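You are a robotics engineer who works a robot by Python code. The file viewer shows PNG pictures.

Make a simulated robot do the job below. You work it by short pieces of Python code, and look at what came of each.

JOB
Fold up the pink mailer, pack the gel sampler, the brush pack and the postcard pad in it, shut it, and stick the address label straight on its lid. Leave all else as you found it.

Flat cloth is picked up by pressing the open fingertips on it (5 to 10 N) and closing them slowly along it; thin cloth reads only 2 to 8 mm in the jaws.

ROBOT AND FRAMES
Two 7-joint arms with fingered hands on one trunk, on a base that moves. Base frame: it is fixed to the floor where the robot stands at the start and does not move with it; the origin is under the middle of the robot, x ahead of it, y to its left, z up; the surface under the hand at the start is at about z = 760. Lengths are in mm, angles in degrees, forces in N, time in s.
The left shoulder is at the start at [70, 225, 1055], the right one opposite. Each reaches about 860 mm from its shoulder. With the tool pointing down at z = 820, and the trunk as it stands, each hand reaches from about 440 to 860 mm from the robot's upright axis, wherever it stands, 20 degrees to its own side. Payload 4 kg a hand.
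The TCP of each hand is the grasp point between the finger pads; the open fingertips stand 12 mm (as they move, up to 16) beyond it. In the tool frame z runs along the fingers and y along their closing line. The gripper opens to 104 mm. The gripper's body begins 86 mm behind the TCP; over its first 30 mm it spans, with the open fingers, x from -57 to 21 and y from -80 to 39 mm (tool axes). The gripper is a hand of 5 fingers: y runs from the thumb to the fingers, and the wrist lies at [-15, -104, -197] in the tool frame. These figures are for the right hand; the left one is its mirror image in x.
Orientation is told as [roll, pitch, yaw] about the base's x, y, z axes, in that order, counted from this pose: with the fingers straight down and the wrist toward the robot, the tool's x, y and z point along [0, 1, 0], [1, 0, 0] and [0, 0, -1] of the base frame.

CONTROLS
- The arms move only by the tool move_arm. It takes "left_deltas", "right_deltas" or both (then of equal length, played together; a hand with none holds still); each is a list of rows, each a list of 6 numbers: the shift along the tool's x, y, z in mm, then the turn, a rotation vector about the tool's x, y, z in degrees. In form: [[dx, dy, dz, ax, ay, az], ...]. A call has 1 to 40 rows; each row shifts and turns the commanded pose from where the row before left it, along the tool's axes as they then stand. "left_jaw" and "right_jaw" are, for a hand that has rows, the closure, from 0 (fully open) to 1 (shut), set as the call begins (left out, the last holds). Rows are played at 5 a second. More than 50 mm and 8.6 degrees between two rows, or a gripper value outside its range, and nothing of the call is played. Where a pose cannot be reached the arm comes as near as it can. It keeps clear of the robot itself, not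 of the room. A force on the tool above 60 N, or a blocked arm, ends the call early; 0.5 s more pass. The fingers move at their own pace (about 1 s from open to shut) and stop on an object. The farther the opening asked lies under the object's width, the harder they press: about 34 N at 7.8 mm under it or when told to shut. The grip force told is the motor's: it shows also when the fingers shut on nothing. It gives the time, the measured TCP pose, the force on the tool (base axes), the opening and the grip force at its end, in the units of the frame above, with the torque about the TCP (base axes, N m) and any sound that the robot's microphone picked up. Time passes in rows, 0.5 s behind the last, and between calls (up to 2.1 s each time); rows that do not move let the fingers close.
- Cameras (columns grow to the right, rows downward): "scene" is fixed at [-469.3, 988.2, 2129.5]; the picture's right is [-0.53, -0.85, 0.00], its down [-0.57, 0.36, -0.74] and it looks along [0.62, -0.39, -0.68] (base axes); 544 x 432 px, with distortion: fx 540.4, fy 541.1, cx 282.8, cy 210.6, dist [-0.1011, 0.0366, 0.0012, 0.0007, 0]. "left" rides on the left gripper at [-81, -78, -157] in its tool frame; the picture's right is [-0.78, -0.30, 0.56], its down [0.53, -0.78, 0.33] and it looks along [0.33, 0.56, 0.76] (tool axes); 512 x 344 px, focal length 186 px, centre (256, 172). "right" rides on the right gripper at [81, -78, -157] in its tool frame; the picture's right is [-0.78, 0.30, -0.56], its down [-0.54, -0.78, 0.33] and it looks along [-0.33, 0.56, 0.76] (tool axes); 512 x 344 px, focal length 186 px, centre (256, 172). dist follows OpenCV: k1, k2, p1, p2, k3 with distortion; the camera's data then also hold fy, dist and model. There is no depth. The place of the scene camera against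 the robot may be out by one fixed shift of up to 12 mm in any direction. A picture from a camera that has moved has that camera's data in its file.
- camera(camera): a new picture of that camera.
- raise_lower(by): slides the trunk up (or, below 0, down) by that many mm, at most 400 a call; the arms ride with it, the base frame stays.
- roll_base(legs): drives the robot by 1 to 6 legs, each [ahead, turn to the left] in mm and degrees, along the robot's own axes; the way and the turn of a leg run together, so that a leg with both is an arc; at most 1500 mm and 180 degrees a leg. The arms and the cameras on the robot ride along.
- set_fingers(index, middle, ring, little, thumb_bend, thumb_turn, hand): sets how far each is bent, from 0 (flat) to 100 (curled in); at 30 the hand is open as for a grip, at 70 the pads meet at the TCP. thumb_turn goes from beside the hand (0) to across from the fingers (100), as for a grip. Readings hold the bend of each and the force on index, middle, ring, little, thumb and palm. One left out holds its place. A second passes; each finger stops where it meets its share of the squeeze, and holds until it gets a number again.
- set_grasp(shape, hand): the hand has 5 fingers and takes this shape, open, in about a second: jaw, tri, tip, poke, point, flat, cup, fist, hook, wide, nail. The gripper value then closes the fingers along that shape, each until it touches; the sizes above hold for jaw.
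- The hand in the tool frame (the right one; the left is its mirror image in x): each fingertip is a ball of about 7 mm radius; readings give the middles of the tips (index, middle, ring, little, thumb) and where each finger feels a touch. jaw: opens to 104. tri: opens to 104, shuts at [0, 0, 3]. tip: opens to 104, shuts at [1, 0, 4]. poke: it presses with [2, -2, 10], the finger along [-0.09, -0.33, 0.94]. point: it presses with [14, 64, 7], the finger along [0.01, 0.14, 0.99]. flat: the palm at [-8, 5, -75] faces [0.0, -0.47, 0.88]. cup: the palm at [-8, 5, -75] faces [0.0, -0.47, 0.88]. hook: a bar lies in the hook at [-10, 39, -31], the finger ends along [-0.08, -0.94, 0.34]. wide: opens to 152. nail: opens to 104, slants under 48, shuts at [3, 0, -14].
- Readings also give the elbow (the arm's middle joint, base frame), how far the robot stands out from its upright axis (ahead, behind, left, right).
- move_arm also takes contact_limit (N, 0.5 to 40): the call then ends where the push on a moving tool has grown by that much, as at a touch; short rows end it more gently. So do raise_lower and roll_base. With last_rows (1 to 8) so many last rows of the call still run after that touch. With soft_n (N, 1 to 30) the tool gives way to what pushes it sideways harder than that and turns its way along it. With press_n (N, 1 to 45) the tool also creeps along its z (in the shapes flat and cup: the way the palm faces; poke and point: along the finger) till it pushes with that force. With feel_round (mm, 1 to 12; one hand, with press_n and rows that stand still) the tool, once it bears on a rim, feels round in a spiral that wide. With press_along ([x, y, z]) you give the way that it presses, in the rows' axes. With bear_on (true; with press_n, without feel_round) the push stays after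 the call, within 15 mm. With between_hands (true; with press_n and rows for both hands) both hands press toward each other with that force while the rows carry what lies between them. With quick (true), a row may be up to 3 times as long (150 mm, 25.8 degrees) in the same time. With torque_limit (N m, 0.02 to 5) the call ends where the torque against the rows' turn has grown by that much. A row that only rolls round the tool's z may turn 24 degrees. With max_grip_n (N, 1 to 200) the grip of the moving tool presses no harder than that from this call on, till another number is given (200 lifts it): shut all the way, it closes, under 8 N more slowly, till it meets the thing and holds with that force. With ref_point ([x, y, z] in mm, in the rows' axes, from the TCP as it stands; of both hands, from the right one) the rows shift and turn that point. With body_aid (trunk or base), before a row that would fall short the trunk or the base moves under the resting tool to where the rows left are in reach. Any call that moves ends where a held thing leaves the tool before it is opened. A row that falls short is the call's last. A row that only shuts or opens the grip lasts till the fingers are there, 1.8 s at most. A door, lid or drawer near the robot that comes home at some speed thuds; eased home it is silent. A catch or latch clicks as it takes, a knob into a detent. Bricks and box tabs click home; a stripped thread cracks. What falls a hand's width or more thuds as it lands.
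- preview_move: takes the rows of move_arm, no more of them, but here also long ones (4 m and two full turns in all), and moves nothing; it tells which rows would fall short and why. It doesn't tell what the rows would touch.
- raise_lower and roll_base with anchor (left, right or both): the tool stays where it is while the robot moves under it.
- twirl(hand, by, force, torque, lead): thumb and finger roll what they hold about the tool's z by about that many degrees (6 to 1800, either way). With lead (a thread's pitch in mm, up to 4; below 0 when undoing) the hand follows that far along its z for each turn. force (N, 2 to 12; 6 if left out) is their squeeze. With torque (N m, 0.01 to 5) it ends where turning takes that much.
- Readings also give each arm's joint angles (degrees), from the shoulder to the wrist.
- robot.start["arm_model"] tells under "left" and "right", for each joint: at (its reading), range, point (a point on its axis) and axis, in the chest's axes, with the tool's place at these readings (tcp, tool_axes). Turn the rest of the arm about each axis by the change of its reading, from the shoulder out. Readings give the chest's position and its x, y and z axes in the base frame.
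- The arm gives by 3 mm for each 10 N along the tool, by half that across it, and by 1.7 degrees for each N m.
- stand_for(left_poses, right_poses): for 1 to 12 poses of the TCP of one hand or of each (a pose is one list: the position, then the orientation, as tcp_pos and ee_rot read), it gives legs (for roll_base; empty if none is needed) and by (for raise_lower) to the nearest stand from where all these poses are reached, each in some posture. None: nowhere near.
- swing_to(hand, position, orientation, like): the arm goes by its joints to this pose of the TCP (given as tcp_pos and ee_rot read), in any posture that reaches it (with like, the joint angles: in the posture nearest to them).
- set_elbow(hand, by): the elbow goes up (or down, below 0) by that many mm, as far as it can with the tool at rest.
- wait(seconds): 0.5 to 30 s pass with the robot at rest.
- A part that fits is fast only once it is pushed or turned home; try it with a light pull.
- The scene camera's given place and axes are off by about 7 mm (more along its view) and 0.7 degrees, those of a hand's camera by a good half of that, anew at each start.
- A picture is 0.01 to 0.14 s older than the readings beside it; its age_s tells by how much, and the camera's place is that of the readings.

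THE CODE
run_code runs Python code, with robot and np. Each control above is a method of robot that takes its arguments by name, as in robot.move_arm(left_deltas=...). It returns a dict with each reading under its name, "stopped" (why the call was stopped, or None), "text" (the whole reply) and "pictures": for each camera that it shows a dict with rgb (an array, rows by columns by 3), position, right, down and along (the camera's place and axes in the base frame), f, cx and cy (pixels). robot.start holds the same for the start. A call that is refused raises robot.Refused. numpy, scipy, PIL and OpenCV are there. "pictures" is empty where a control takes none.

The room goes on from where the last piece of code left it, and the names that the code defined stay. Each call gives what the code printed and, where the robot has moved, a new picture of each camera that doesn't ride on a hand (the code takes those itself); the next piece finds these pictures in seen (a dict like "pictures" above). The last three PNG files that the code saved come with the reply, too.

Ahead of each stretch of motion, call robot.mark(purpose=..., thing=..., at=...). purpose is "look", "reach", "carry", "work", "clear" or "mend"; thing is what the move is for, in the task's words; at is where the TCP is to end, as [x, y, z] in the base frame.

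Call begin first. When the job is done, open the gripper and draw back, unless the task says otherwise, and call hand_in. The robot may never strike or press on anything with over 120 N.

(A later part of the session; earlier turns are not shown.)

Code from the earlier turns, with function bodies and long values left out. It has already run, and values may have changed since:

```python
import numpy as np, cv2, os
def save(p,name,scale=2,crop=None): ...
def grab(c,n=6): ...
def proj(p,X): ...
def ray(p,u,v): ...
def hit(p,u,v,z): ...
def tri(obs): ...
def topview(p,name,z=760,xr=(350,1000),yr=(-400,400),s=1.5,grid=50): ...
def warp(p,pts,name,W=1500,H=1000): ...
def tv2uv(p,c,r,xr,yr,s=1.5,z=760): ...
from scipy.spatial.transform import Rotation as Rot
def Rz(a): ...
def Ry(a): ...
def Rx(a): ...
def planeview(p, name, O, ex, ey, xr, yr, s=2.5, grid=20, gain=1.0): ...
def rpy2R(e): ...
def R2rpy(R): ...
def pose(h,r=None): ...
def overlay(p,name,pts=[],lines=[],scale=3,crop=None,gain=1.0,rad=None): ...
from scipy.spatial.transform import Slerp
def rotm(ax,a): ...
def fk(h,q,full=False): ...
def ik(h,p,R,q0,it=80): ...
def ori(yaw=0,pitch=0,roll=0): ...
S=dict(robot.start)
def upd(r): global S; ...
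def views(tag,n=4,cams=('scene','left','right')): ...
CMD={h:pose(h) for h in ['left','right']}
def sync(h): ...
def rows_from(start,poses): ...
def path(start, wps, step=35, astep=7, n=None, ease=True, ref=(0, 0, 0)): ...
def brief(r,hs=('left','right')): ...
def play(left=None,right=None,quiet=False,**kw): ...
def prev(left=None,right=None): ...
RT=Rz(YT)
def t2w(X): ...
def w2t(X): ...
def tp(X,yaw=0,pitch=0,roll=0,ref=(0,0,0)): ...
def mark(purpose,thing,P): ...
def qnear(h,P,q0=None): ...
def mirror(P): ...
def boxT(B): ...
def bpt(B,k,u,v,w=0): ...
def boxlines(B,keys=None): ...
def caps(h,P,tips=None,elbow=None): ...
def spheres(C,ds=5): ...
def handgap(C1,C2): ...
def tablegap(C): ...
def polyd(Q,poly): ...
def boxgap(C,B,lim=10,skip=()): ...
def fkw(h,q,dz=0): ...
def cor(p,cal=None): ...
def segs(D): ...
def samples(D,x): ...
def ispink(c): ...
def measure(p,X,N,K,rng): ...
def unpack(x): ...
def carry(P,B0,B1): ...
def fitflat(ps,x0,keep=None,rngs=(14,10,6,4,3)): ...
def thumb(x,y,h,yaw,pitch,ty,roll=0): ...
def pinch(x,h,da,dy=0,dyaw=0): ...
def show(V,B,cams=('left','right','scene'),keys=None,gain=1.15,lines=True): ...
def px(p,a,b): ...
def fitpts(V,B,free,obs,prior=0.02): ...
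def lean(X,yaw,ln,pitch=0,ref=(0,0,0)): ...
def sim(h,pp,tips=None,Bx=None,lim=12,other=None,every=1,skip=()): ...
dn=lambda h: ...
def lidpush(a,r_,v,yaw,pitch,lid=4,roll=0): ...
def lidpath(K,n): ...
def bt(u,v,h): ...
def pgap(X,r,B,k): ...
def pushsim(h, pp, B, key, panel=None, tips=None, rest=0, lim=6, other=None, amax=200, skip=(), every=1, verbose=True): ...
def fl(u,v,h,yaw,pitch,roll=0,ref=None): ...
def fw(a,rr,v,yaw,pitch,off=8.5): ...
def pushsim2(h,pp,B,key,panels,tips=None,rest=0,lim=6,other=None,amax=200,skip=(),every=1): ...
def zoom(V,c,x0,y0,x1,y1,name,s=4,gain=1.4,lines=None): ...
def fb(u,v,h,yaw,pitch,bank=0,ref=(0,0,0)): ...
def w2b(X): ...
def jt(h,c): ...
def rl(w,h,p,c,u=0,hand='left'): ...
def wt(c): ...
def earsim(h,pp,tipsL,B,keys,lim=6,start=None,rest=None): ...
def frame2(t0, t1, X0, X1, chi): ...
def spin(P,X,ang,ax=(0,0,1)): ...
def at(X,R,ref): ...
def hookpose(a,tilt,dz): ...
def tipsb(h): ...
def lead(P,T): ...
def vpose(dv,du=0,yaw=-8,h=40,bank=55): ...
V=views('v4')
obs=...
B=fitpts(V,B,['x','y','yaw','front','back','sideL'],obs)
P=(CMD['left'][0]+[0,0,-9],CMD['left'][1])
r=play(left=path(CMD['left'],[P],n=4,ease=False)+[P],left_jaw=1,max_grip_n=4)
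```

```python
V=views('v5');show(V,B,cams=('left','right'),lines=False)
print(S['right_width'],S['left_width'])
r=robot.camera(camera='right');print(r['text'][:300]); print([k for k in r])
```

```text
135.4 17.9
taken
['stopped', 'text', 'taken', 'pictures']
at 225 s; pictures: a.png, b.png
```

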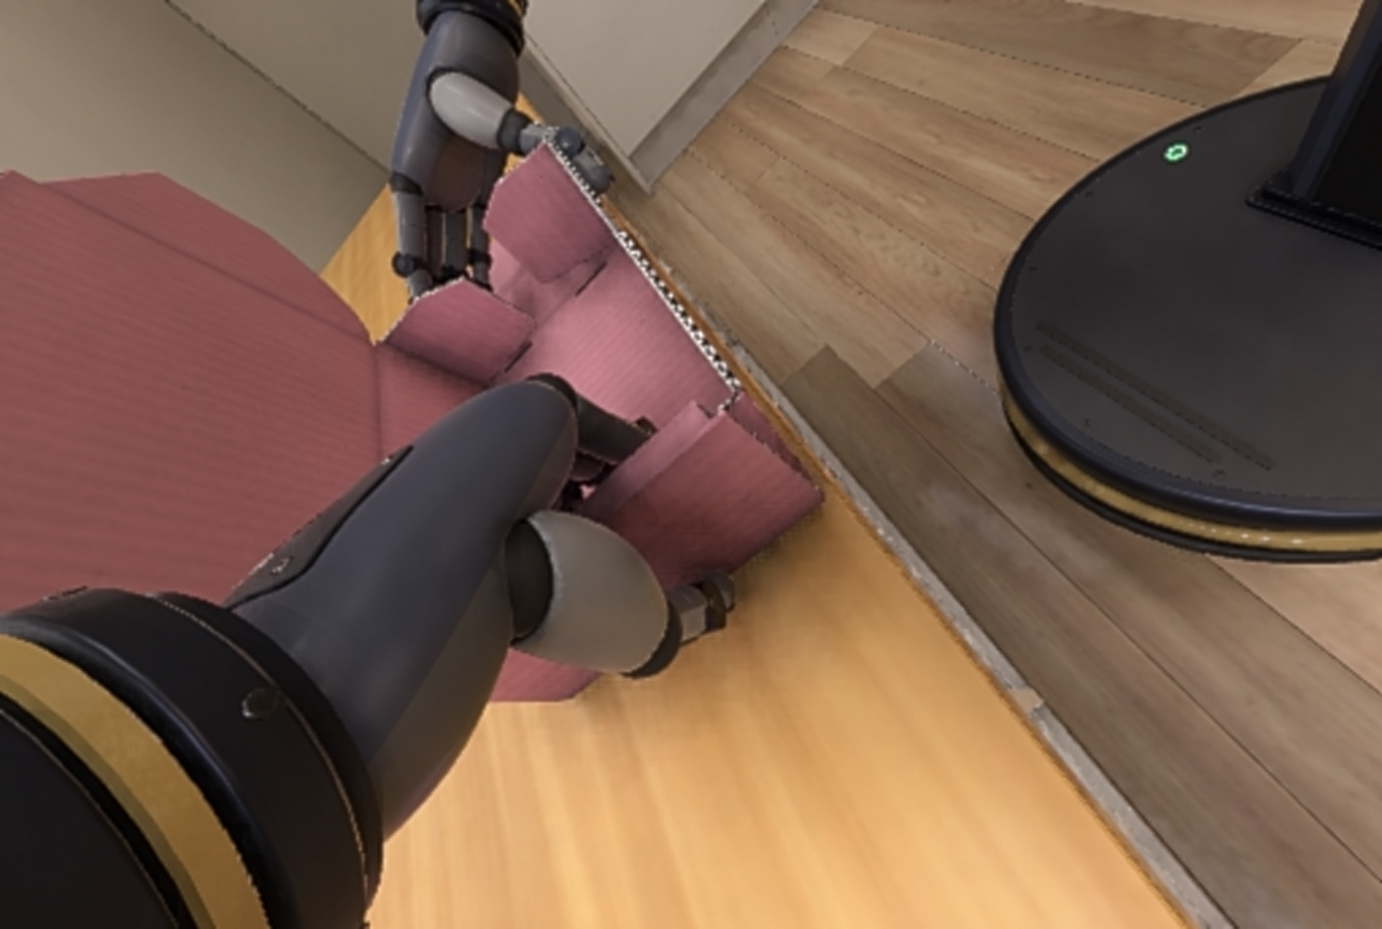

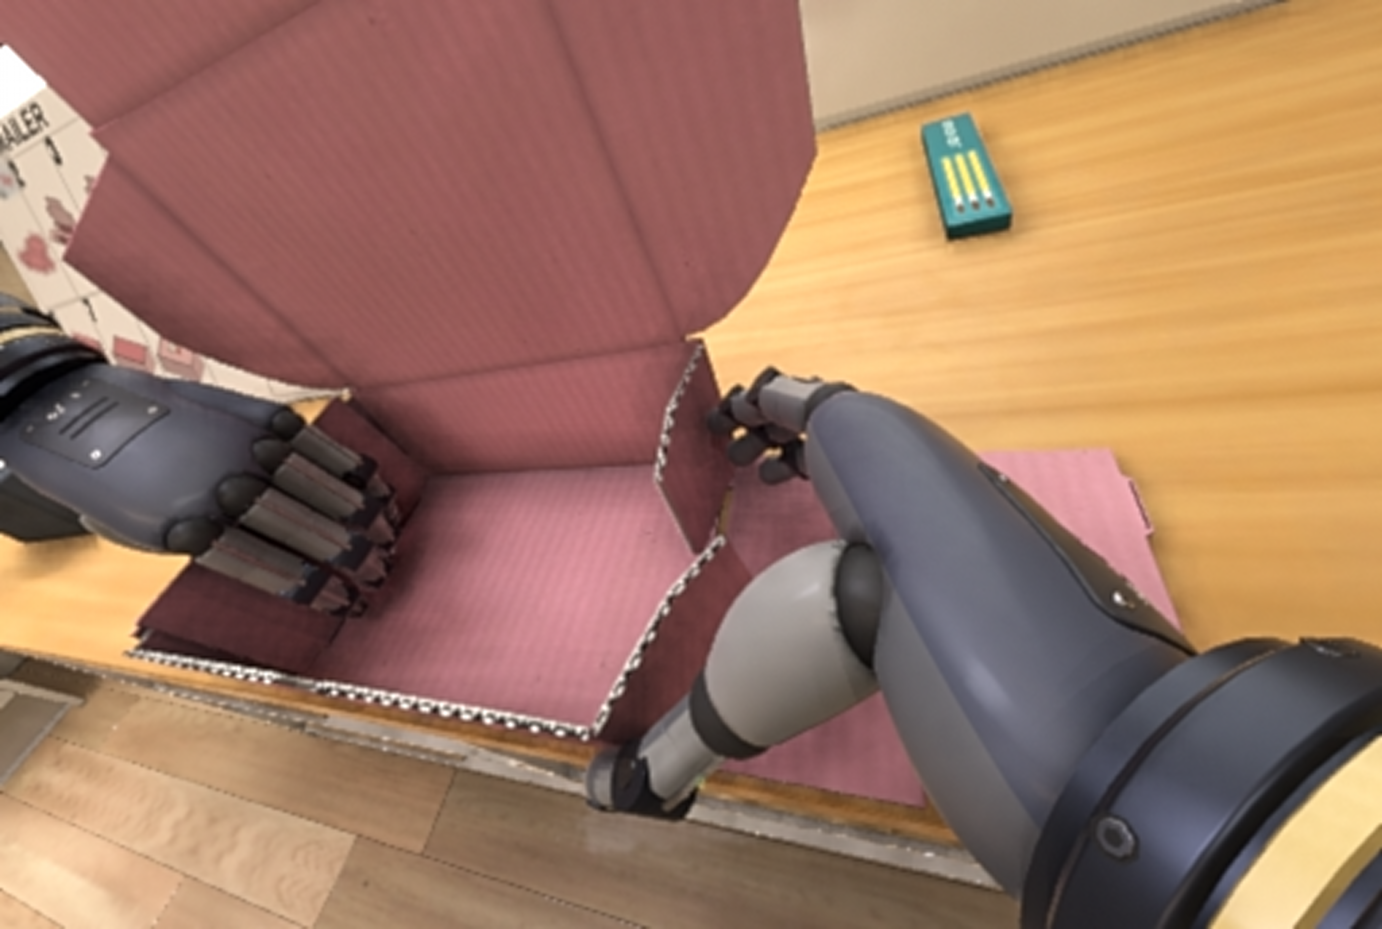

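```python
V=views('v6');show(V,B,cams=('left','right'),lines=False)
obs=[('right','front',-142.4,-109.8,592,735),('right','front',-142.4,109.8,130,653),('right','sideL',-70.3,186,135,636),('right','back',141.4,-109.8,701,340),('right','back',141.4,109.8,350,391),('right','innerR',63,-263.5,1113,450),
('right','sideR',-70.3,-186,922,806),('right','earFR',-137,-151,720,540),('right','earBR',137,-151,659,480),
('left','front',-142.4,-109.8,548,138),('left','back',141.4,-109.8,381,343)]
B2=fitpts(V,B,['x','y','yaw','front','back','sideL','earFR','earBR'],obs)
show(V,B2,cams=('left','right'))
```

```text
{'x': 38.7, 'y': 2.6, 'yaw': -0.5, 'front': 84.3, 'back': 87.2, 'sideL': 91.3, 'earFR': 53.5, 'earBR': 105.4} res [-0.4, -2.0, -2.0, -1.0, 0.0, -0.2, 0.7, 0.9, -0.7, 1.2, 0.2, -0.2, 2.1, -0.3, -2.9, 25.2, 0.1, -23.2, -2.4, -2.4, -1.0, -3.1]
at 225 s; pictures: a.png, b.png
```

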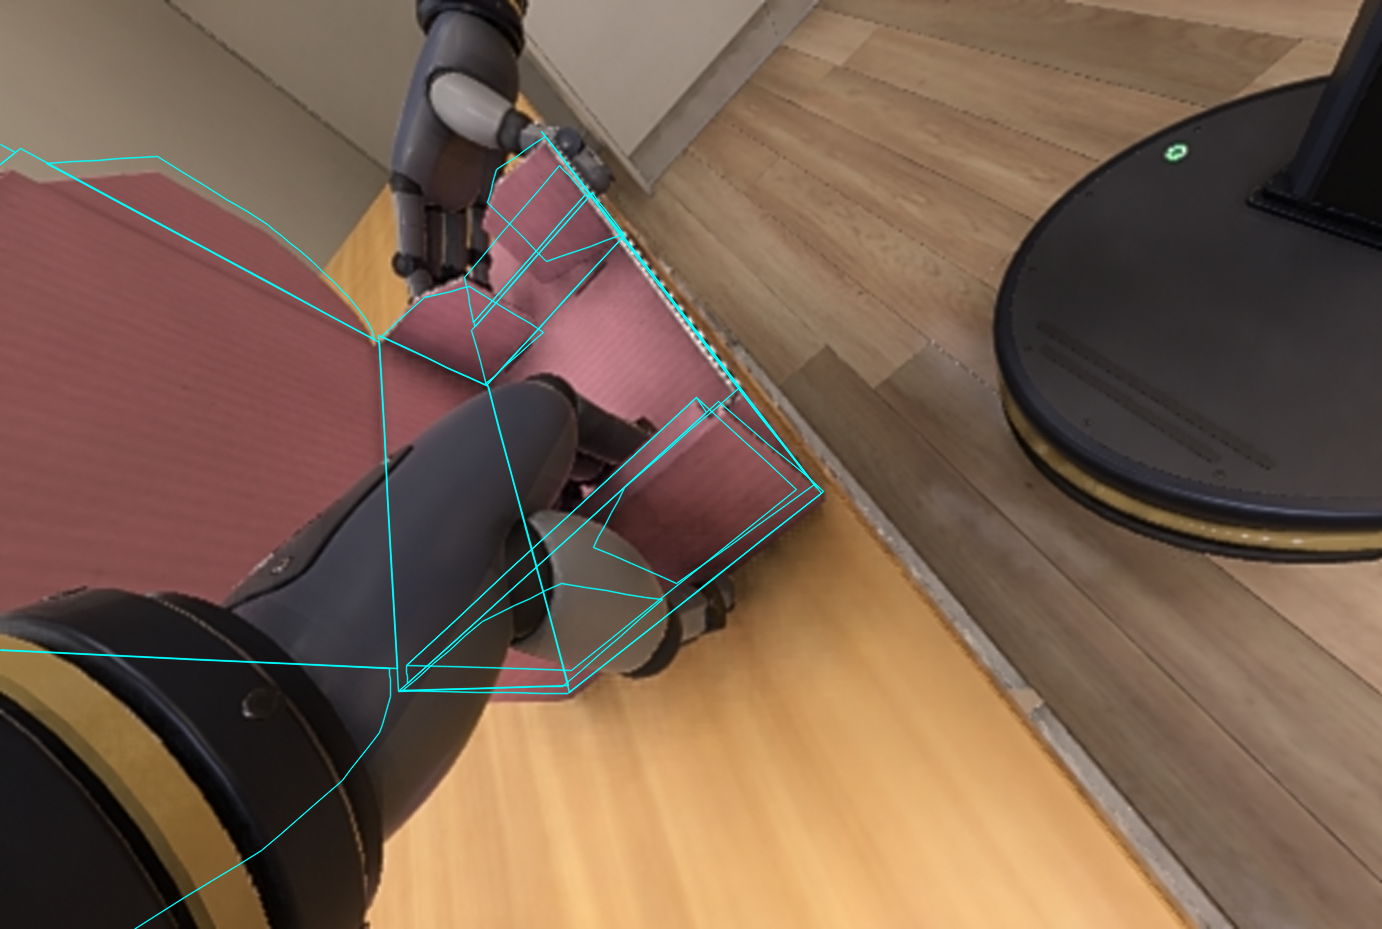

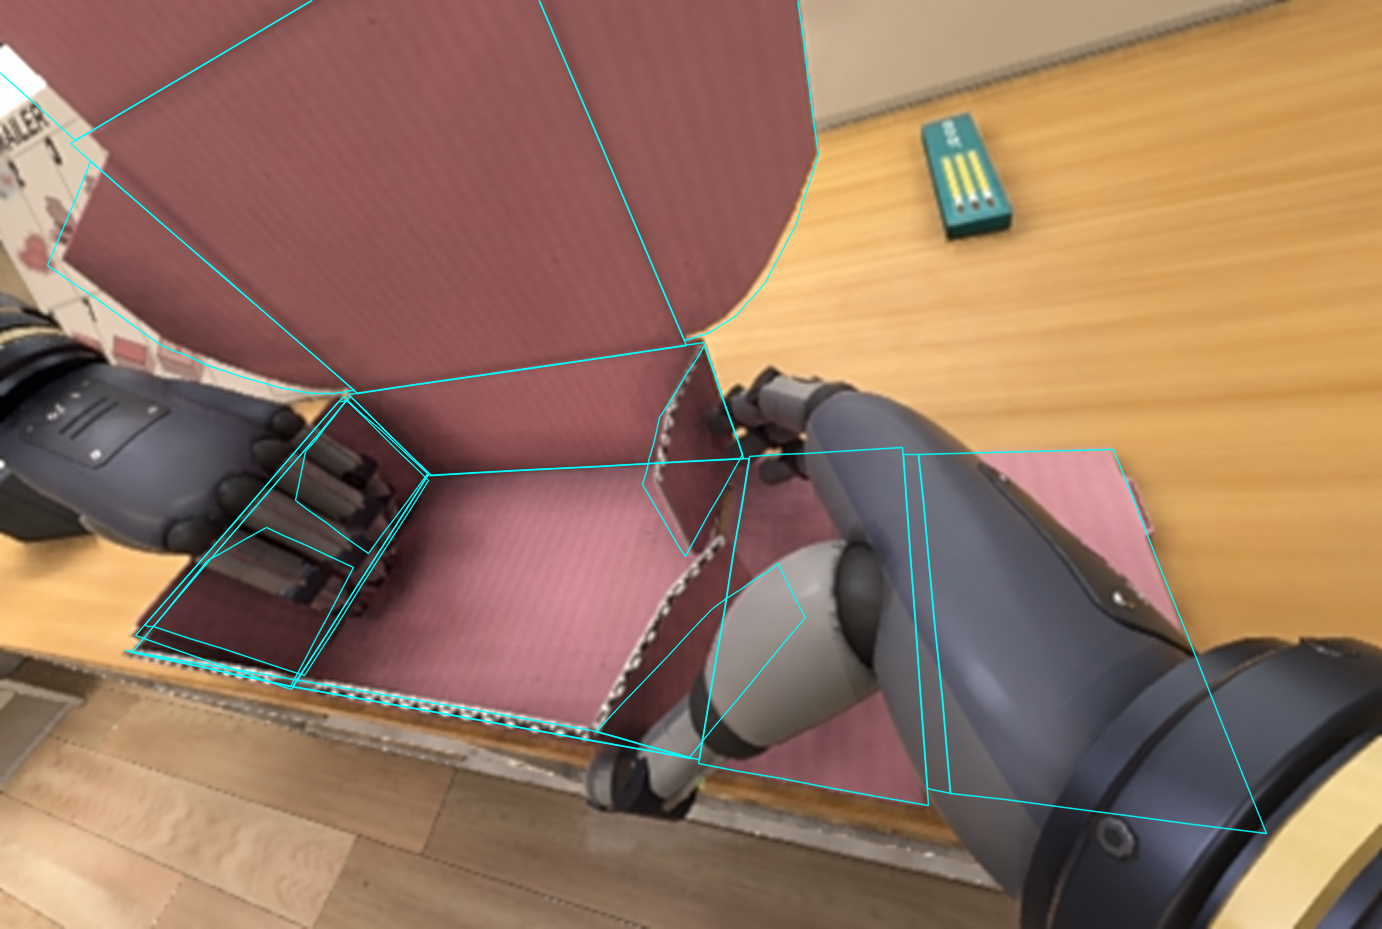

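```python
B=dict(B2,earFR=73,earBR=100)
V=views('v7',n=12,cams=('left','right'));show(V,B,cams=('left','right'),lines=False)
zoom(V,'left',620,340,840,540,'a.png',s=6,gain=1.6)
zoom(V,'right',110,540,400,700,'b.png',s=5,gain=2.2)
zoom(V,'right',260,360,460,560,'c.png',s=5,gain=2.0)
```

```text
at 225 s; pictures: a.png, b.png, c.png
```

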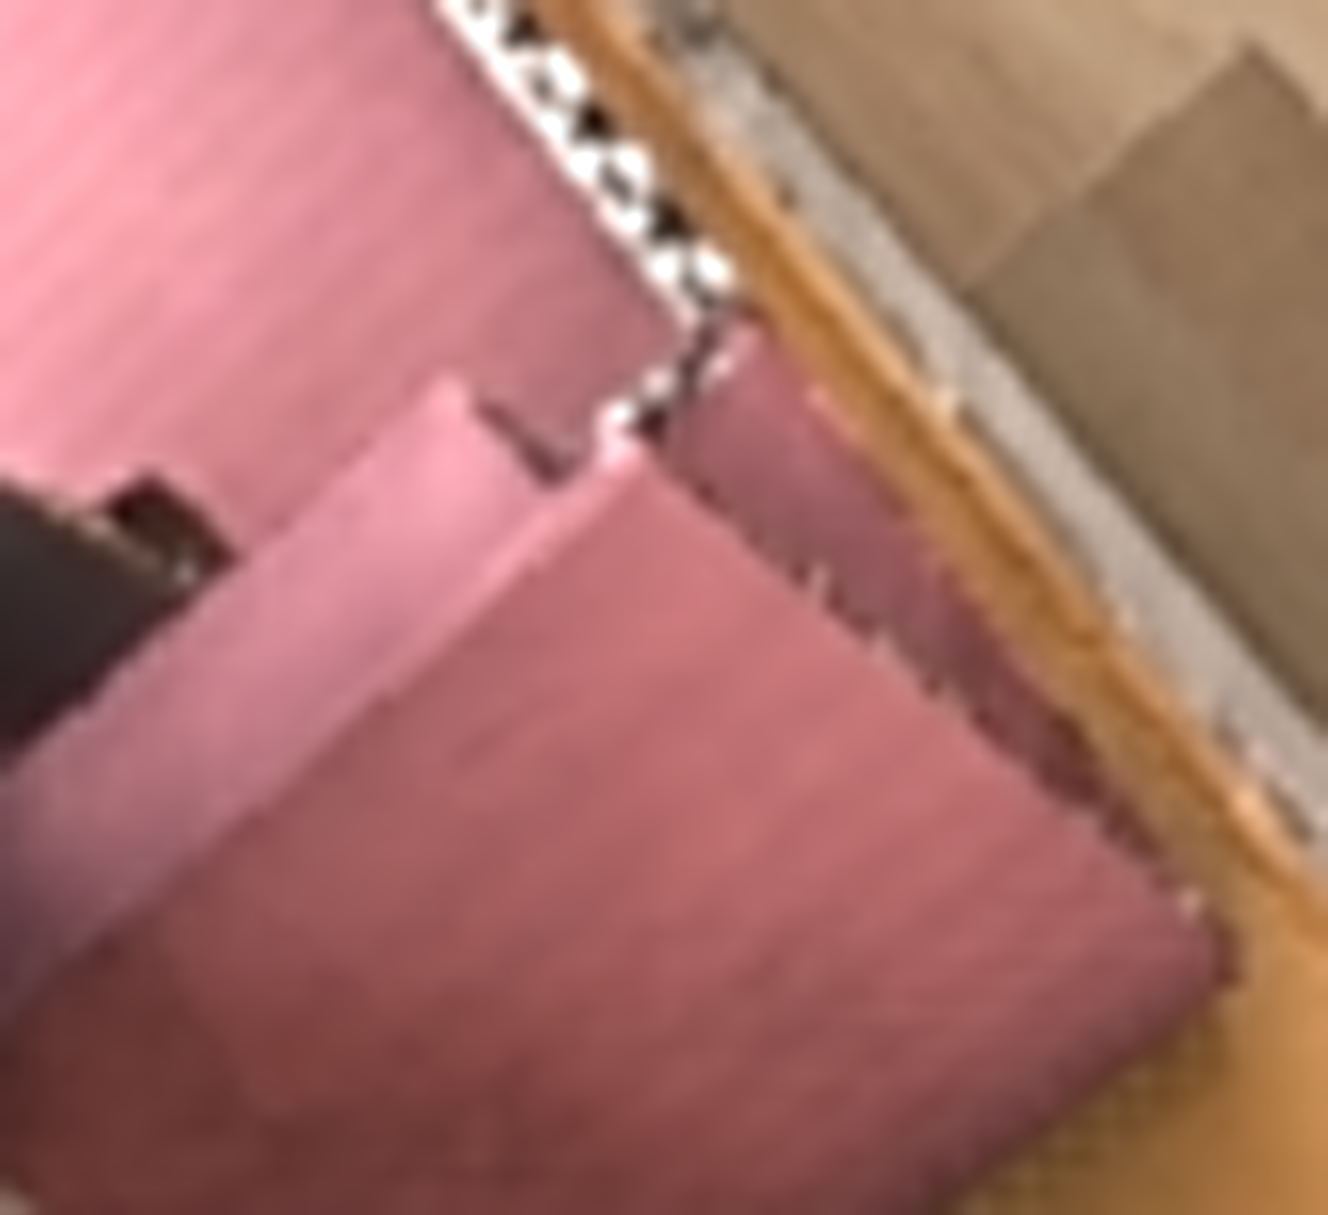

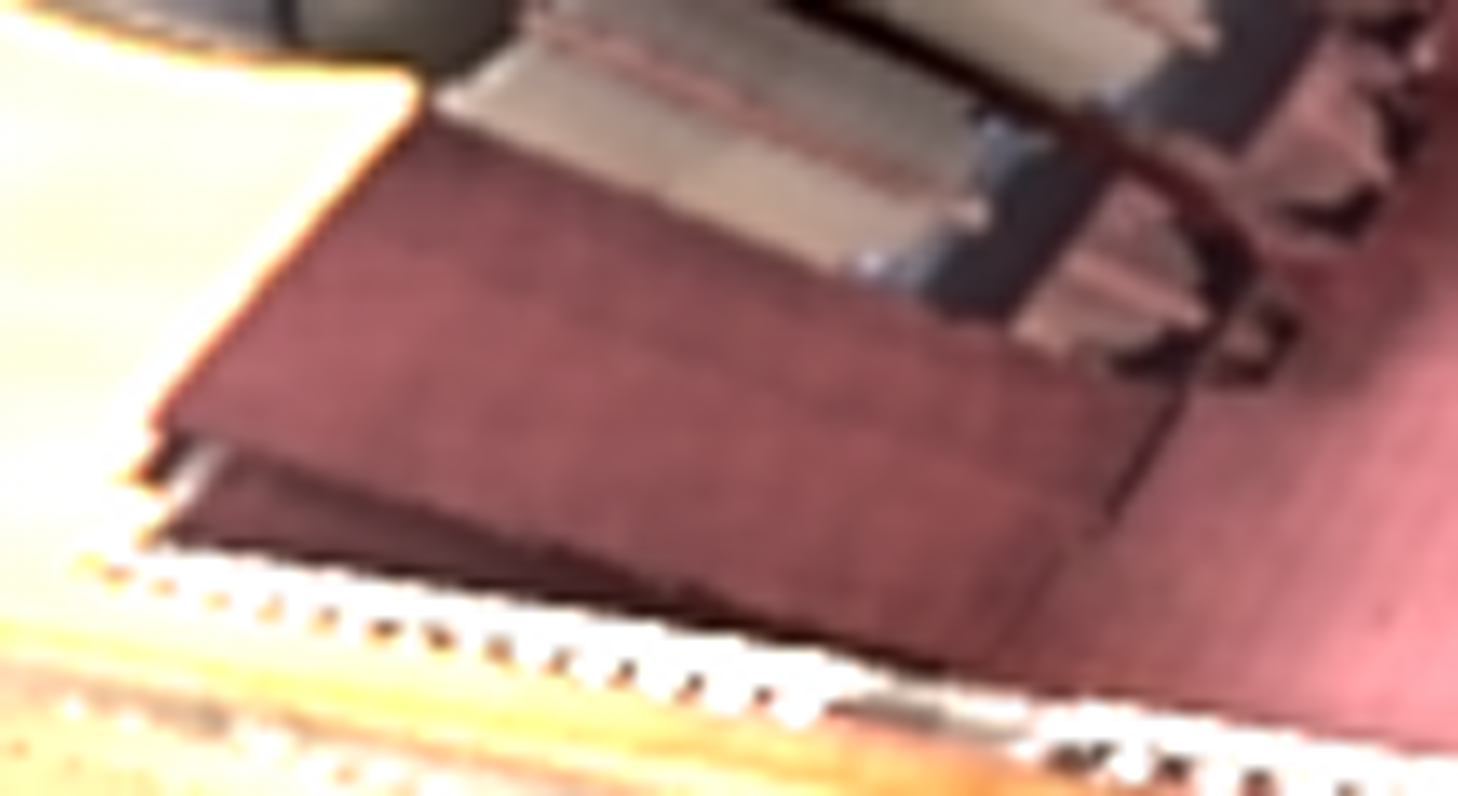

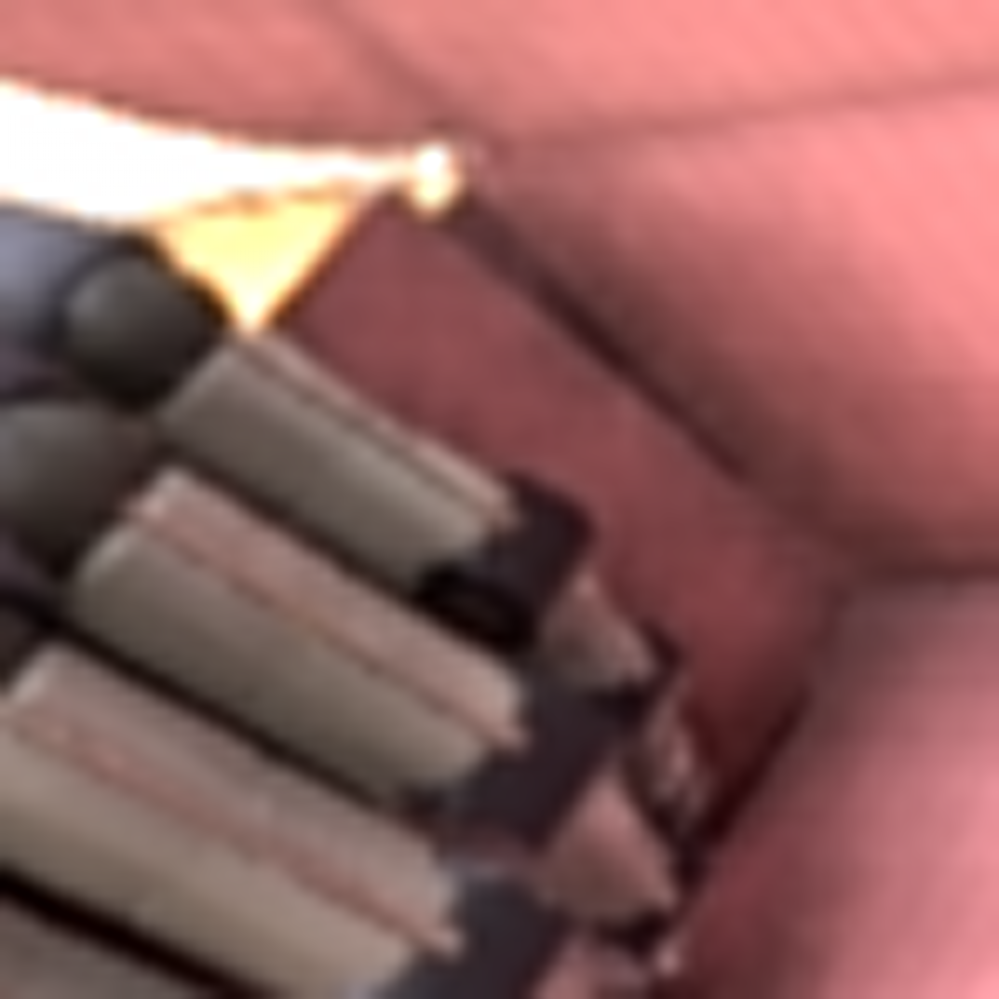

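```python
B=dict(B,earFR=73,earBR=100)
print(tipsb('left'), np.round(w2b(CMD['left'][0]),1), np.round(RT.T@CMD['left'][1],2))
CL=caps('left',pose('left'),None,S['left_elbow'])
for c in (0.8,0.85,0.9):
  T=wt(c);print(c,np.round(T[[0,4]],1).tolist(),np.linalg.norm(T[0]-T[4]))
  L=np.linalg.norm(T[0]-T[4])
  for dv in (-8,-18):
    for chi in (-25,0,25):
      X0=np.array([-55,108.5,83.]);du=-21.5
      dh=-np.sqrt(max(1,L*L-du*du-dv*dv))
      P=frame2(T[0],T[4],X0,X0+[du,dv,dh],chi)
      print('dv',dv,'chi',chi,'dh %.0f'%dh,'z',np.round(RT.T@P[1][:,2],2),end=' ')
      sim('right',[P],T,dict(B,front=90),lim=5,other=CL)
```

```text
[[-29.3, 94.3, 9.8], [-12.0, 92.9, 10.6], [6.0, 93.3, 13.7], [19.9, 89.3, 25.9], [-18.4, 123.2, 10.3]] [-20.7 111.2   8.6] [[ 0.99 -0.15 -0.01]
 [-0.15 -0.99  0.  ]
 [-0.01  0.   -1.  ]]
0.8 [[6.0, 22.2, 3.7], [0.0, -23.2, 2.7]] 45.805676504118985
dv -8 chi -25 dh -40 z [ 0.6   0.67 -0.43] 0 [-26 103  64] [ -6   3 -35 103  12   3   7] e0 tab 36.2 thumb front/thumb:-1.7 earFL/f0:3 earFL/thumb:4.5 sideL/f0:0.3 spineL/f0:-1.4 spineL/f1:0.2 innerL/f1:-0.5 innerL/f0:1.1 innerL/thumb:4.2 hands -9 f2 f0p
dv -8 chi 0 dh -40 z [ 0.82  0.3  -0.48] 0 [-28 104  65] [-25 -22 -23 102 -35  11   9] e35 tab 36.2 thumb front/thumb:-1.7 earFL/f0:3 earFL/thumb:4.5 sideL/f0:0.3 spineL/f0:-1.4 spineL/f1:4.8 innerL/f0:1.1 innerL/thumb:4.2 innerL/f1:4.3 hands -1.6 f1 palm
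dv -8 chi 25 dh -40 z [ 0.89 -0.13 -0.43] 0 [-29 105  65] [-36 -22 -11  99 -48  32 -13] e188 tab 36.2 thumb front/thumb:-1.7 earFL/f0:3 earFL/thumb:4.5 sideL/f0:0.3 spineL/f0:-1.4 innerL/f0:1.1 innerL/thumb:4.2 hands 3.6 f1 palm
dv -18 chi -25 dh -36 z [ 0.3   0.79 -0.54] 0 [-25  99  66] [ 17  24 -52 103  60  -3 -11] e0 tab 39.6 thumb front/thumb:-1.7 front/palm:3.1 earFL/f0:3 earFL/f1:4.2 sideL/f0:0.3 sideL/f1:4.1 spineL/f1:-3.5 spineL/f0:-1.4 innerL/f1:-4.2 innerL/f0:1.1 hands -14.1 f2 f0p
dv -18 chi 0 dh -36 z [ 0.62  0.51 -0.59] 0 [-26  99  67] [ -6   2 -35 110  -4 -14   8] e0 tab 39.6 thumb front/thumb:-1.7 earFL/f0:3 sideL/f0:0.3 spineL/f0:-1.4 spineL/f1:2.6 innerL/f0:1.1 innerL/f1:2.3 hands -6.5 f2 palm
dv -18 chi 25 dh -36 z [ 0.83  0.14 -0.54] 0 [-28 100  67] [-26 -22 -25 105 -57   5  14] e44 tab 39.6 thumb front/thumb:-1.7 earFL/f0:3 sideL/f0:0.3 spineL/f0:-1.4 innerL/f0:1.1 hands -2.4 f1 palm
0.85 [[6.0, 18.4, 3.8], [0.0, -19.4, 2.8]] 38.286289974349835
dv -8 chi -25 dh -31 z [ 0.55  0.65 -0.52] 0 [-26 103  69] [ -7   0 -33 108   6  -9  13] e0 tab 45.1 thumb front/thumb:-1.7 earFL/f0:3 earFL/thumb:4.5 sideL/f0:0.3 spineL/f0:-1.4 spineL/f1:0.4 innerL/f1:-0.4 innerL/f0:1.1 innerL/thumb:3.8 hands -8.1 f2 f0p
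dv -8 chi 0 dh -31 z [ 0.77  0.28 -0.58] 0 [-28 104  70] [-25 -22 -26 106 -51  -1  24] e38 tab 45.1 thumb front/thumb:-1.7 earFL/f0:3 earFL/thumb:4.5 sideL/f0:0.3 spineL/f0:-1.4 spineL/f1:4.8 innerL/f0:1.1 innerL/thumb:3.8 innerL/f1:4.3 hands -1 f1 palm
dv -8 chi 25 dh -31 z [ 0.84 -0.14 -0.52] 0 [-29 105  70] [ -14  -22  -42   92 -118  -43   81] e0 tab 45.1 thumb front/thumb:-1.7 earFL/f0:3 earFL/thumb:4.5 sideL/f0:0.3 spineL/f0:-1.4 innerL/f0:1.1 innerL/thumb:3.8 hands 3.6 f1 palm
dv -18 chi -25 dh -26 z [ 0.22  0.73 -0.65] 0 [-25  99  71] [ 10  16 -39 108  44 -25   1] e0 tab 49.7 thumb front/thumb:-1.7 earFL/f0:3 earFL/f1:4.6 sideL/f0:0.3 sideL/f1:4.9 spineL/f1:-2.6 spineL/f0:-1.4 innerL/f1:-3.5 innerL/f0:1.1 hands -14.9 f2 f0p
dv -18 chi 0 dh -26 z [ 0.54  0.44 -0.71] 0 [-26  99  72] [ -2   2 -38 114  -9 -31  15] e0 tab 49.7 thumb front/thumb:-1.7 earFL/f0:3 sideL/f0:0.3 spineL/f0:-1.4 spineL/f1:2.9 innerL/f0:1.1 innerL/f1:2.5 hands -6.3 f1 palm
dv -18 chi 25 dh -26 z [ 0.76  0.08 -0.65] 0 [-28 100  73] [-14 -14 -39 109 -62 -26  29] e0 tab 49.7 thumb front/thumb:-1.7 earFL/f0:3 sideL/f0:0.3 spineL/f0:-1.4 innerL/f0:1.1 hands -2.6 f1 palm
0.9 [[6.0, 14.6, 3.9], [0.0, -15.6, 2.9]] 30.806492822130846
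dv -8 chi -25 dh -21 z [ 0.45  0.61 -0.65] 0 [-26 103  74] [ -5  -2 -34 113  -3 -29  25] e0 tab 55.2 thumb front/thumb:-1.7 earFL/f0:3 earFL/thumb:4.5 sideL/f0:0.3 spineL/f0:-1.4 spineL/f1:1 innerL/f1:0 innerL/f0:1.1 innerL/thumb:3.3 hands -5.4 f2 f0p
dv -8 chi 0 dh -21 z [ 0.65  0.24 -0.72] 0 [-27 104  75] [-14 -16 -38 111 -53 -32  38] e0 tab 55.2 thumb front/thumb:-1.7 earFL/f0:3 earFL/thumb:4.5 sideL/f0:0.3 spineL/f0:-1.4 spineL/f1:5 innerL/f0:1.1 innerL/thumb:3.3 innerL/f1:4.5 hands -0.4 f1 palm
dv -8 chi 25 dh -21 z [ 0.74 -0.18 -0.65] 0 [-29 105  76] [ -8 -19 -49  97 -91 -54  57] e0 tab 55.2 thumb front/thumb:-1.7 earFL/f0:3 earFL/thumb:4.5 sideL/f0:0.3 spineL/f0:-1.4 innerL/f0:1.1 innerL/thumb:3.3 hands 3.4 f1 palm
dv -18 chi -25 dh -13 z [ 0.04  0.58 -0.81] 0 [-24  99  78] [ 18  11 -38 112  31 -54  23] e0 tab 63 thumb front/thumb:-1.7 earFL/f0:3 sideL/f0:0.3 spineL/f0:-1.4 spineL/f1:-0.6 innerL/f1:-1.7 innerL/f0:1.1 hands -14 f1 palm
dv -18 chi 0 dh -13 z [ 0.34  0.28 -0.9 ] 0 [-25  99  80] [ 14   4 -46 117  -7 -64  26] e0 tab 63 thumb front/thumb:-1.7 earFL/f0:3 sideL/f0:0.3 spineL/f0:-1.4 spineL/f1:3.7 innerL/f0:1.1 innerL/f1:3.3 hands -7.3 f1 palm
dv -18 chi 25 dh -13 z [ 0.58 -0.07 -0.81] 0 [-27 100  80] [ 10  -4 -56 111 -41 -68  26] e0 tab 63 thumb front/thumb:-1.7 earFL/f0:3 sideL/f0:0.3 spineL/f0:-1.4 innerL/f0:1.1 hands -3.3 f1 palm
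at 225 s; pictures: none, as the robot has not moved
```

```python
c=0.92;T=wt(c);L=np.linalg.norm(T[0]-T[4])
def cpose(du=0,dh=0,dv=0,chi=8):
    X0=np.array([-58+du,108.5+dv,83.+dh]);a=-18.5;b=-7
    return frame2(T[0],T[4],X0,X0+[a,b,-np.sqrt(L*L-a*a-b*b)],chi)
Pc=cpose();print(np.round(RT.T@Pc[1],2));sim('right',[Pc],T,dict(B,front=90),lim=5,other=CL)
Ppre=cpose(-16,8,-3)
Tnow=np.array(S['right_fingertips'])
R1=CMD['right'][1]
sl=Slerp([0,1],Rot.from_matrix([R1,Pc[1]]))
W=[(t2w([14,-122,50]),R1),(t2w([-15,-125,85]),sl(0.2).as_matrix()),(t2w([-48,-60,118]),sl(0.55).as_matrix()),(t2w([-58,45,104]),sl(0.92).as_matrix()),Ppre]
pp=path(CMD['right'],W,step=35,astep=7)
print(len(pp))
sim('right',pp[:3],wt(0.1),B,lim=8,other=CL)
sim('right',pp[3:6],wt(0.4),B,lim=8,other=CL)
sim('right',pp[6:],T,B,lim=8,other=CL)
prev(right=pp+[cpose(-8,5),cpose(0,4),Pc])
```

```text
[[-0.11  0.68  0.73]
 [ 0.99  0.03  0.12]
 [ 0.06  0.73 -0.68]]
0 [-29 105  76] [-19 -22 -38 106 -79 -27  52] e2 tab 56.2 thumb front/thumb:-1.7 earFL/f0:2.8 earFL/thumb:3.7 sideL/f0:0.3 sideL/thumb:4.2 spineL/f0:-1.4 innerL/f0:1.1 innerL/thumb:3 hands 3.9 f1 palm
14
0 [  17 -116   45] [  2  24  -9 111  54 -50  37] e0 tab 18.6 f3  hands 188 thumb f0p
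1 [   9 -125   58] [  0  26  -8 115  52 -50  38] e0 tab 35.7 f3  hands 198.6 thumb f0p
2 [  -6 -127   76] [ -2  27  -7 122  44 -51  42] e0 tab 62.7 f2  hands 202.3 f0 f3p
0 [ -20 -123   90] [ -5  25  -7 128  35 -53  43] e0 tab 73.7 f2  hands 189.8 f0 f1p
1 [ -30 -109  102] [ -6  23 -10 133  24 -55  44] e0 tab 89 thumb  hands 181.4 f0 palm
2 [-39 -89 112] [ -7  19 -15 137  12 -57  44] e0 tab 97.8 thumb  hands 165.5 f0 palm
0 [-46 -67 118] [ -8  13 -21 139   0 -57  41] e0 tab 103.3 f2  hands 143.7 f0 palm
1 [-52 -44 117] [ -9  10 -27 138 -14 -56  41] e0 tab 104.1 thumb  hands 124.7 f0 palm
2 [-57 -18 115] [-11   6 -35 136 -28 -53  42] e0 tab 101.8 thumb  hands 102.4 f0 palm
3 [-60  11 110] [-11   3 -41 131 -42 -51  45] e0 tab 97.5 thumb  hands 78.9 f0 palm
4 [-59  39 105] [-10   0 -47 125 -55 -50  50] e0 tab 91.2 thumb  hands 56.5 f0 palm
5 [-54  67  98] [ -7  -2 -51 119 -63 -51  55] e0 tab 82.2 thumb  hands 36.1 f0 palm
6 [-49  90  89] [ -4  -3 -54 113 -68 -54  60] e0 tab 71.8 thumb  hands 24.8 f0 palm
7 [-45 102  84] [ -1  -3 -57 109 -69 -56  63] e0 tab 66.1 thumb front/thumb:7.3 front/f1:7.7 hands 19.2 f1 palm
preview 17 rows: every row is in reach
right fingertips at the last pose, as now bent (base frame): [[633.0, 45.0, 891.0], [640.0, 31.0, 885.0], [645.0, 14.0, 885.0], [635.0, -7.0, 895.0], [552.0, 11.0, 791.0]]
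at 225 s; pictures: scene
```

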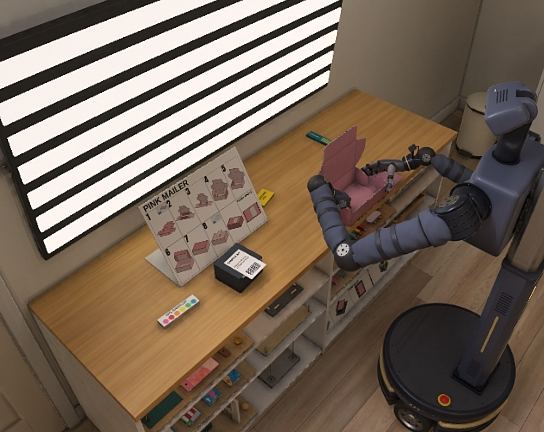

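```python
mark('reach','pink mailer: front wall at the left corner',Ppre)
r=play(right=pp[:4],right_jaw=0.05,max_grip_n=34,quiet=True);print(r['stopped'],r['right_width'])
if r['stopped']: 
    sync('left');pp2=path(CMD['right'],W[1:],step=35,astep=7)
    print('restart',len(pp2))
else:
    r=play(right=pp[4:],right_jaw=0.92)
    print(tipsb('right'),S['right_fingertips'])
    V=views('v8');show(V,B,cams=('left','right'))
```

```text
None 144.2
t 229.1 stopped None
  left tcp [638.5  48.5 773.6] T [ 20.  113.7  13.3] err [ 1.1 -0.3  4.7] 0.4 F [0.8 1.9 6.5] w 18.1 ff [4.7, 2.5, 0.1, 0.0, 3.8, 0.0] q [49, 31, -53, 82, 88, -78, -64]
  right tcp [577.6  19.8 846.1] T [-46.7 104.3  85.8] err [-1.2  2.3  2.1] 0.2 F [0.2 0.  0.2] w 16.2 ff [0.0, 0.0, 0.1, 0.0, 0.1, 0.1] q [3, -1, -60, 109, -68, -60, 64]
   left_touch [[-9.6, 17.7, 10.1], [7.3, 13.4, 10.8], None, None, [0.8, -4.7, 3.4]]
   right joints allow a turn about the tool's z of [10.0, -240.0]
[[-77.9, 106.8, 91.5], [-73.0, 90.6, 91.3], [-73.2, 73.4, 94.9], [-78.7, 58.7, 103.6], [-95.2, 100.1, 73.0]] [[5.2, 10.0, 2.9], [-11.4, 12.7, 4.5], [-28.2, 14.5, -0.3], [-41.6, 16.6, -12.1], [-0.5, -15.5, 2.1]]
at 229 s; pictures: scene, a.png, b.png
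```

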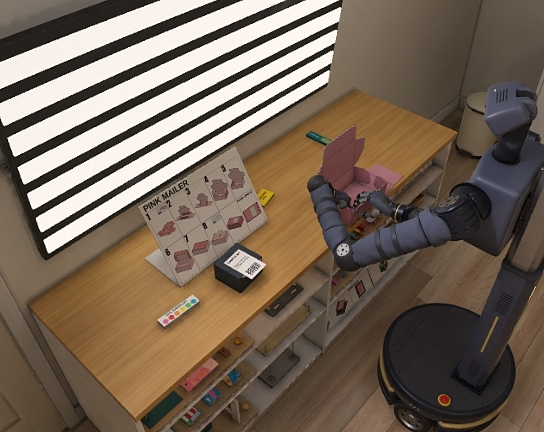

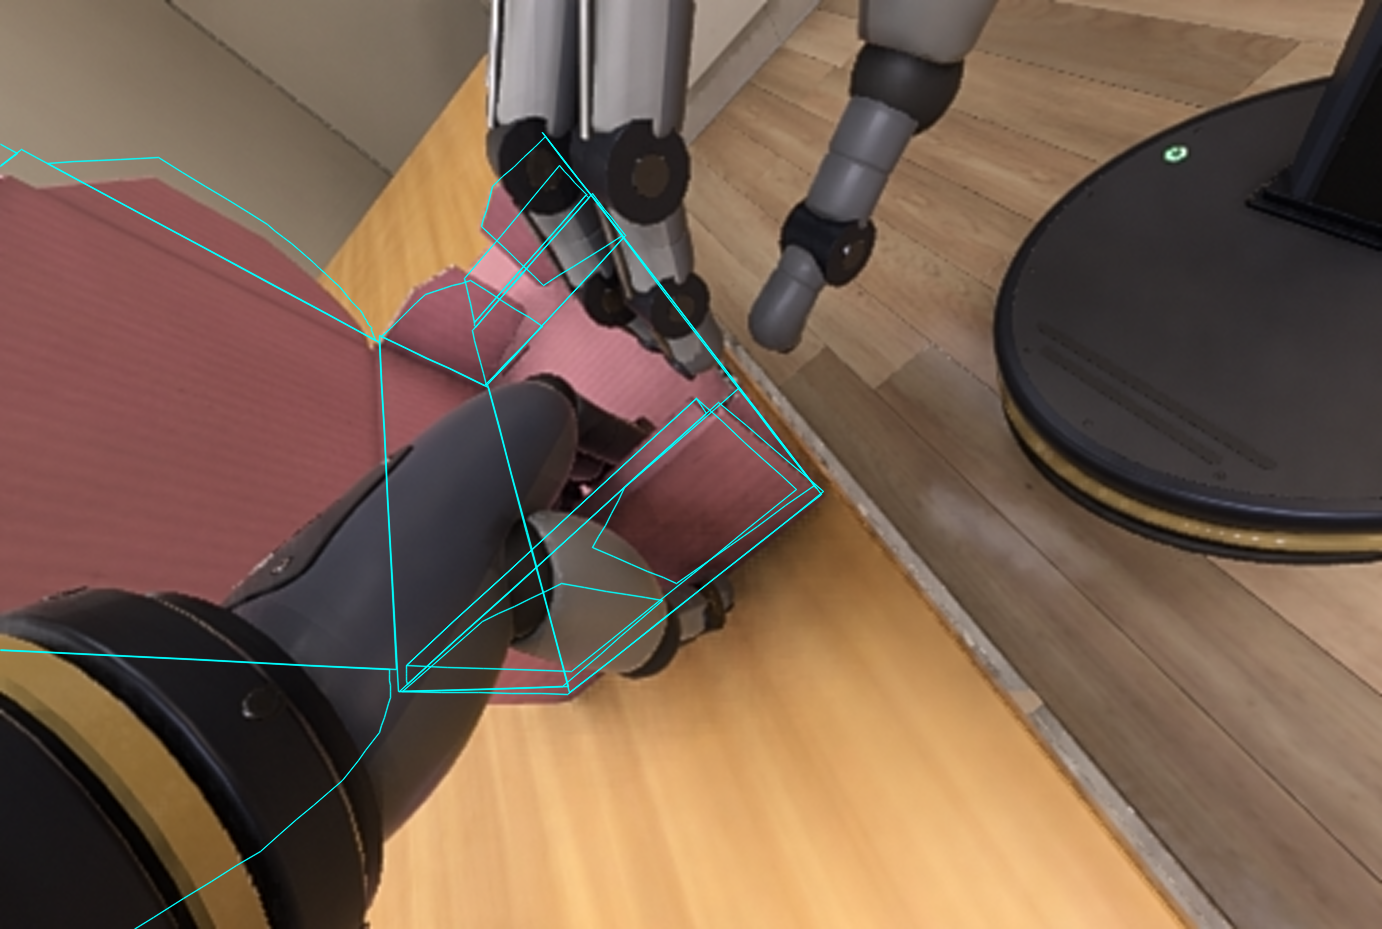

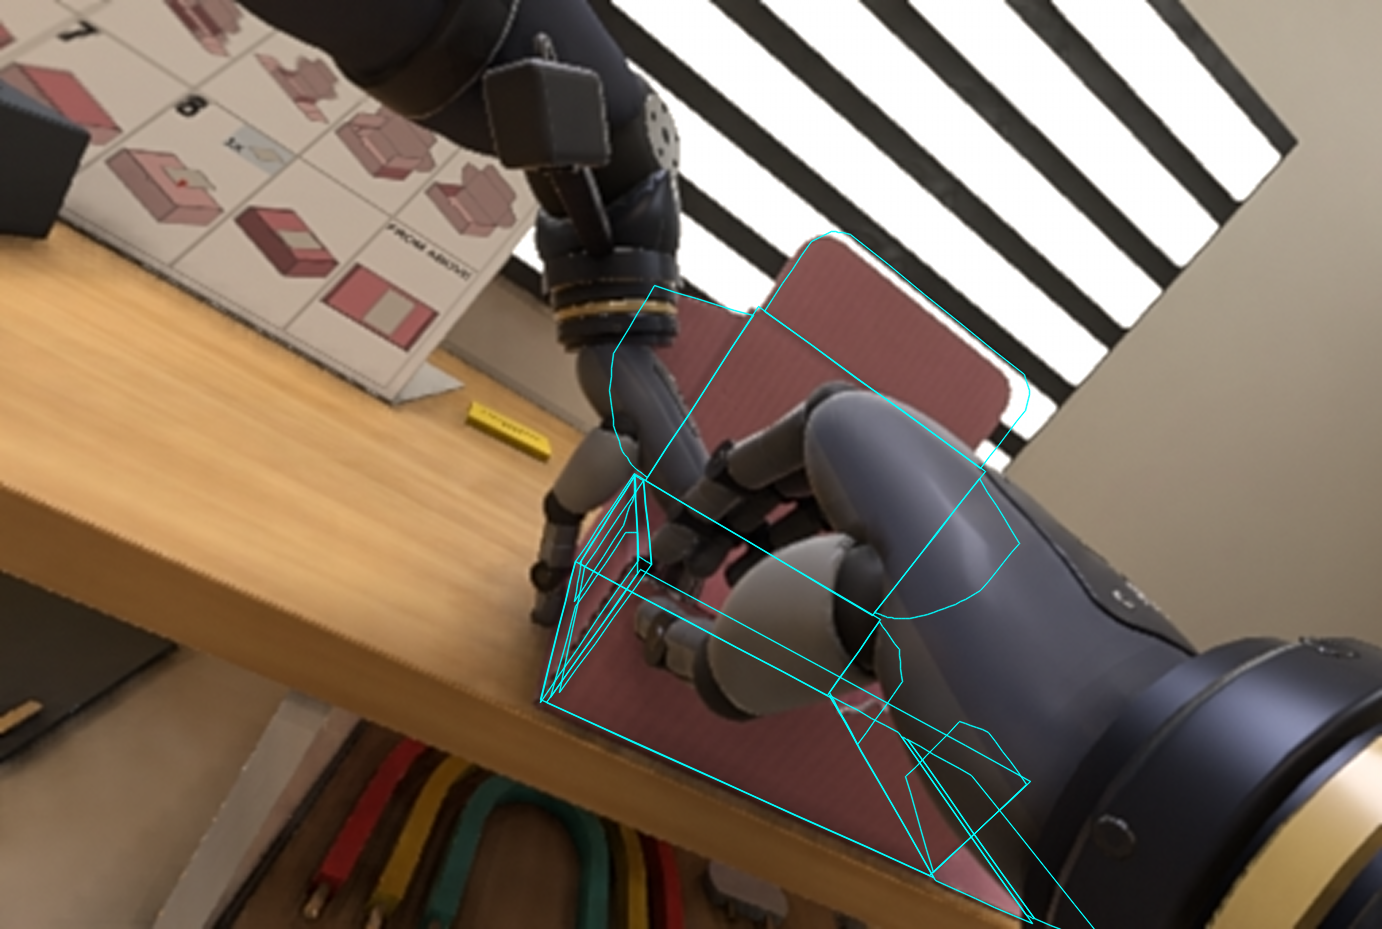

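```python
V=views('v8b',n=10,cams=('left','right'));show(V,B,cams=('left','right'),lines=False)
zoom(V,'left',620,260,860,520,'a.png',s=4,gain=1.6)
zoom(V,'right',500,430,740,730,'b.png',s=4,gain=2.4)
tl=[('t',[t2w(bt(*x))]) for x in []]
for c in ('left','right'):
    print(c,[np.round(proj(cor(V[c]),t2w(bt(*x)))*2.7).tolist() for x in tipsb('right')[::4]])
```

```text
left [[698.0, 338.0], [774.0, 315.0]]
right [[670.0, 538.0], [661.0, 608.0]]
at 229 s; pictures: a.png, b.png
```

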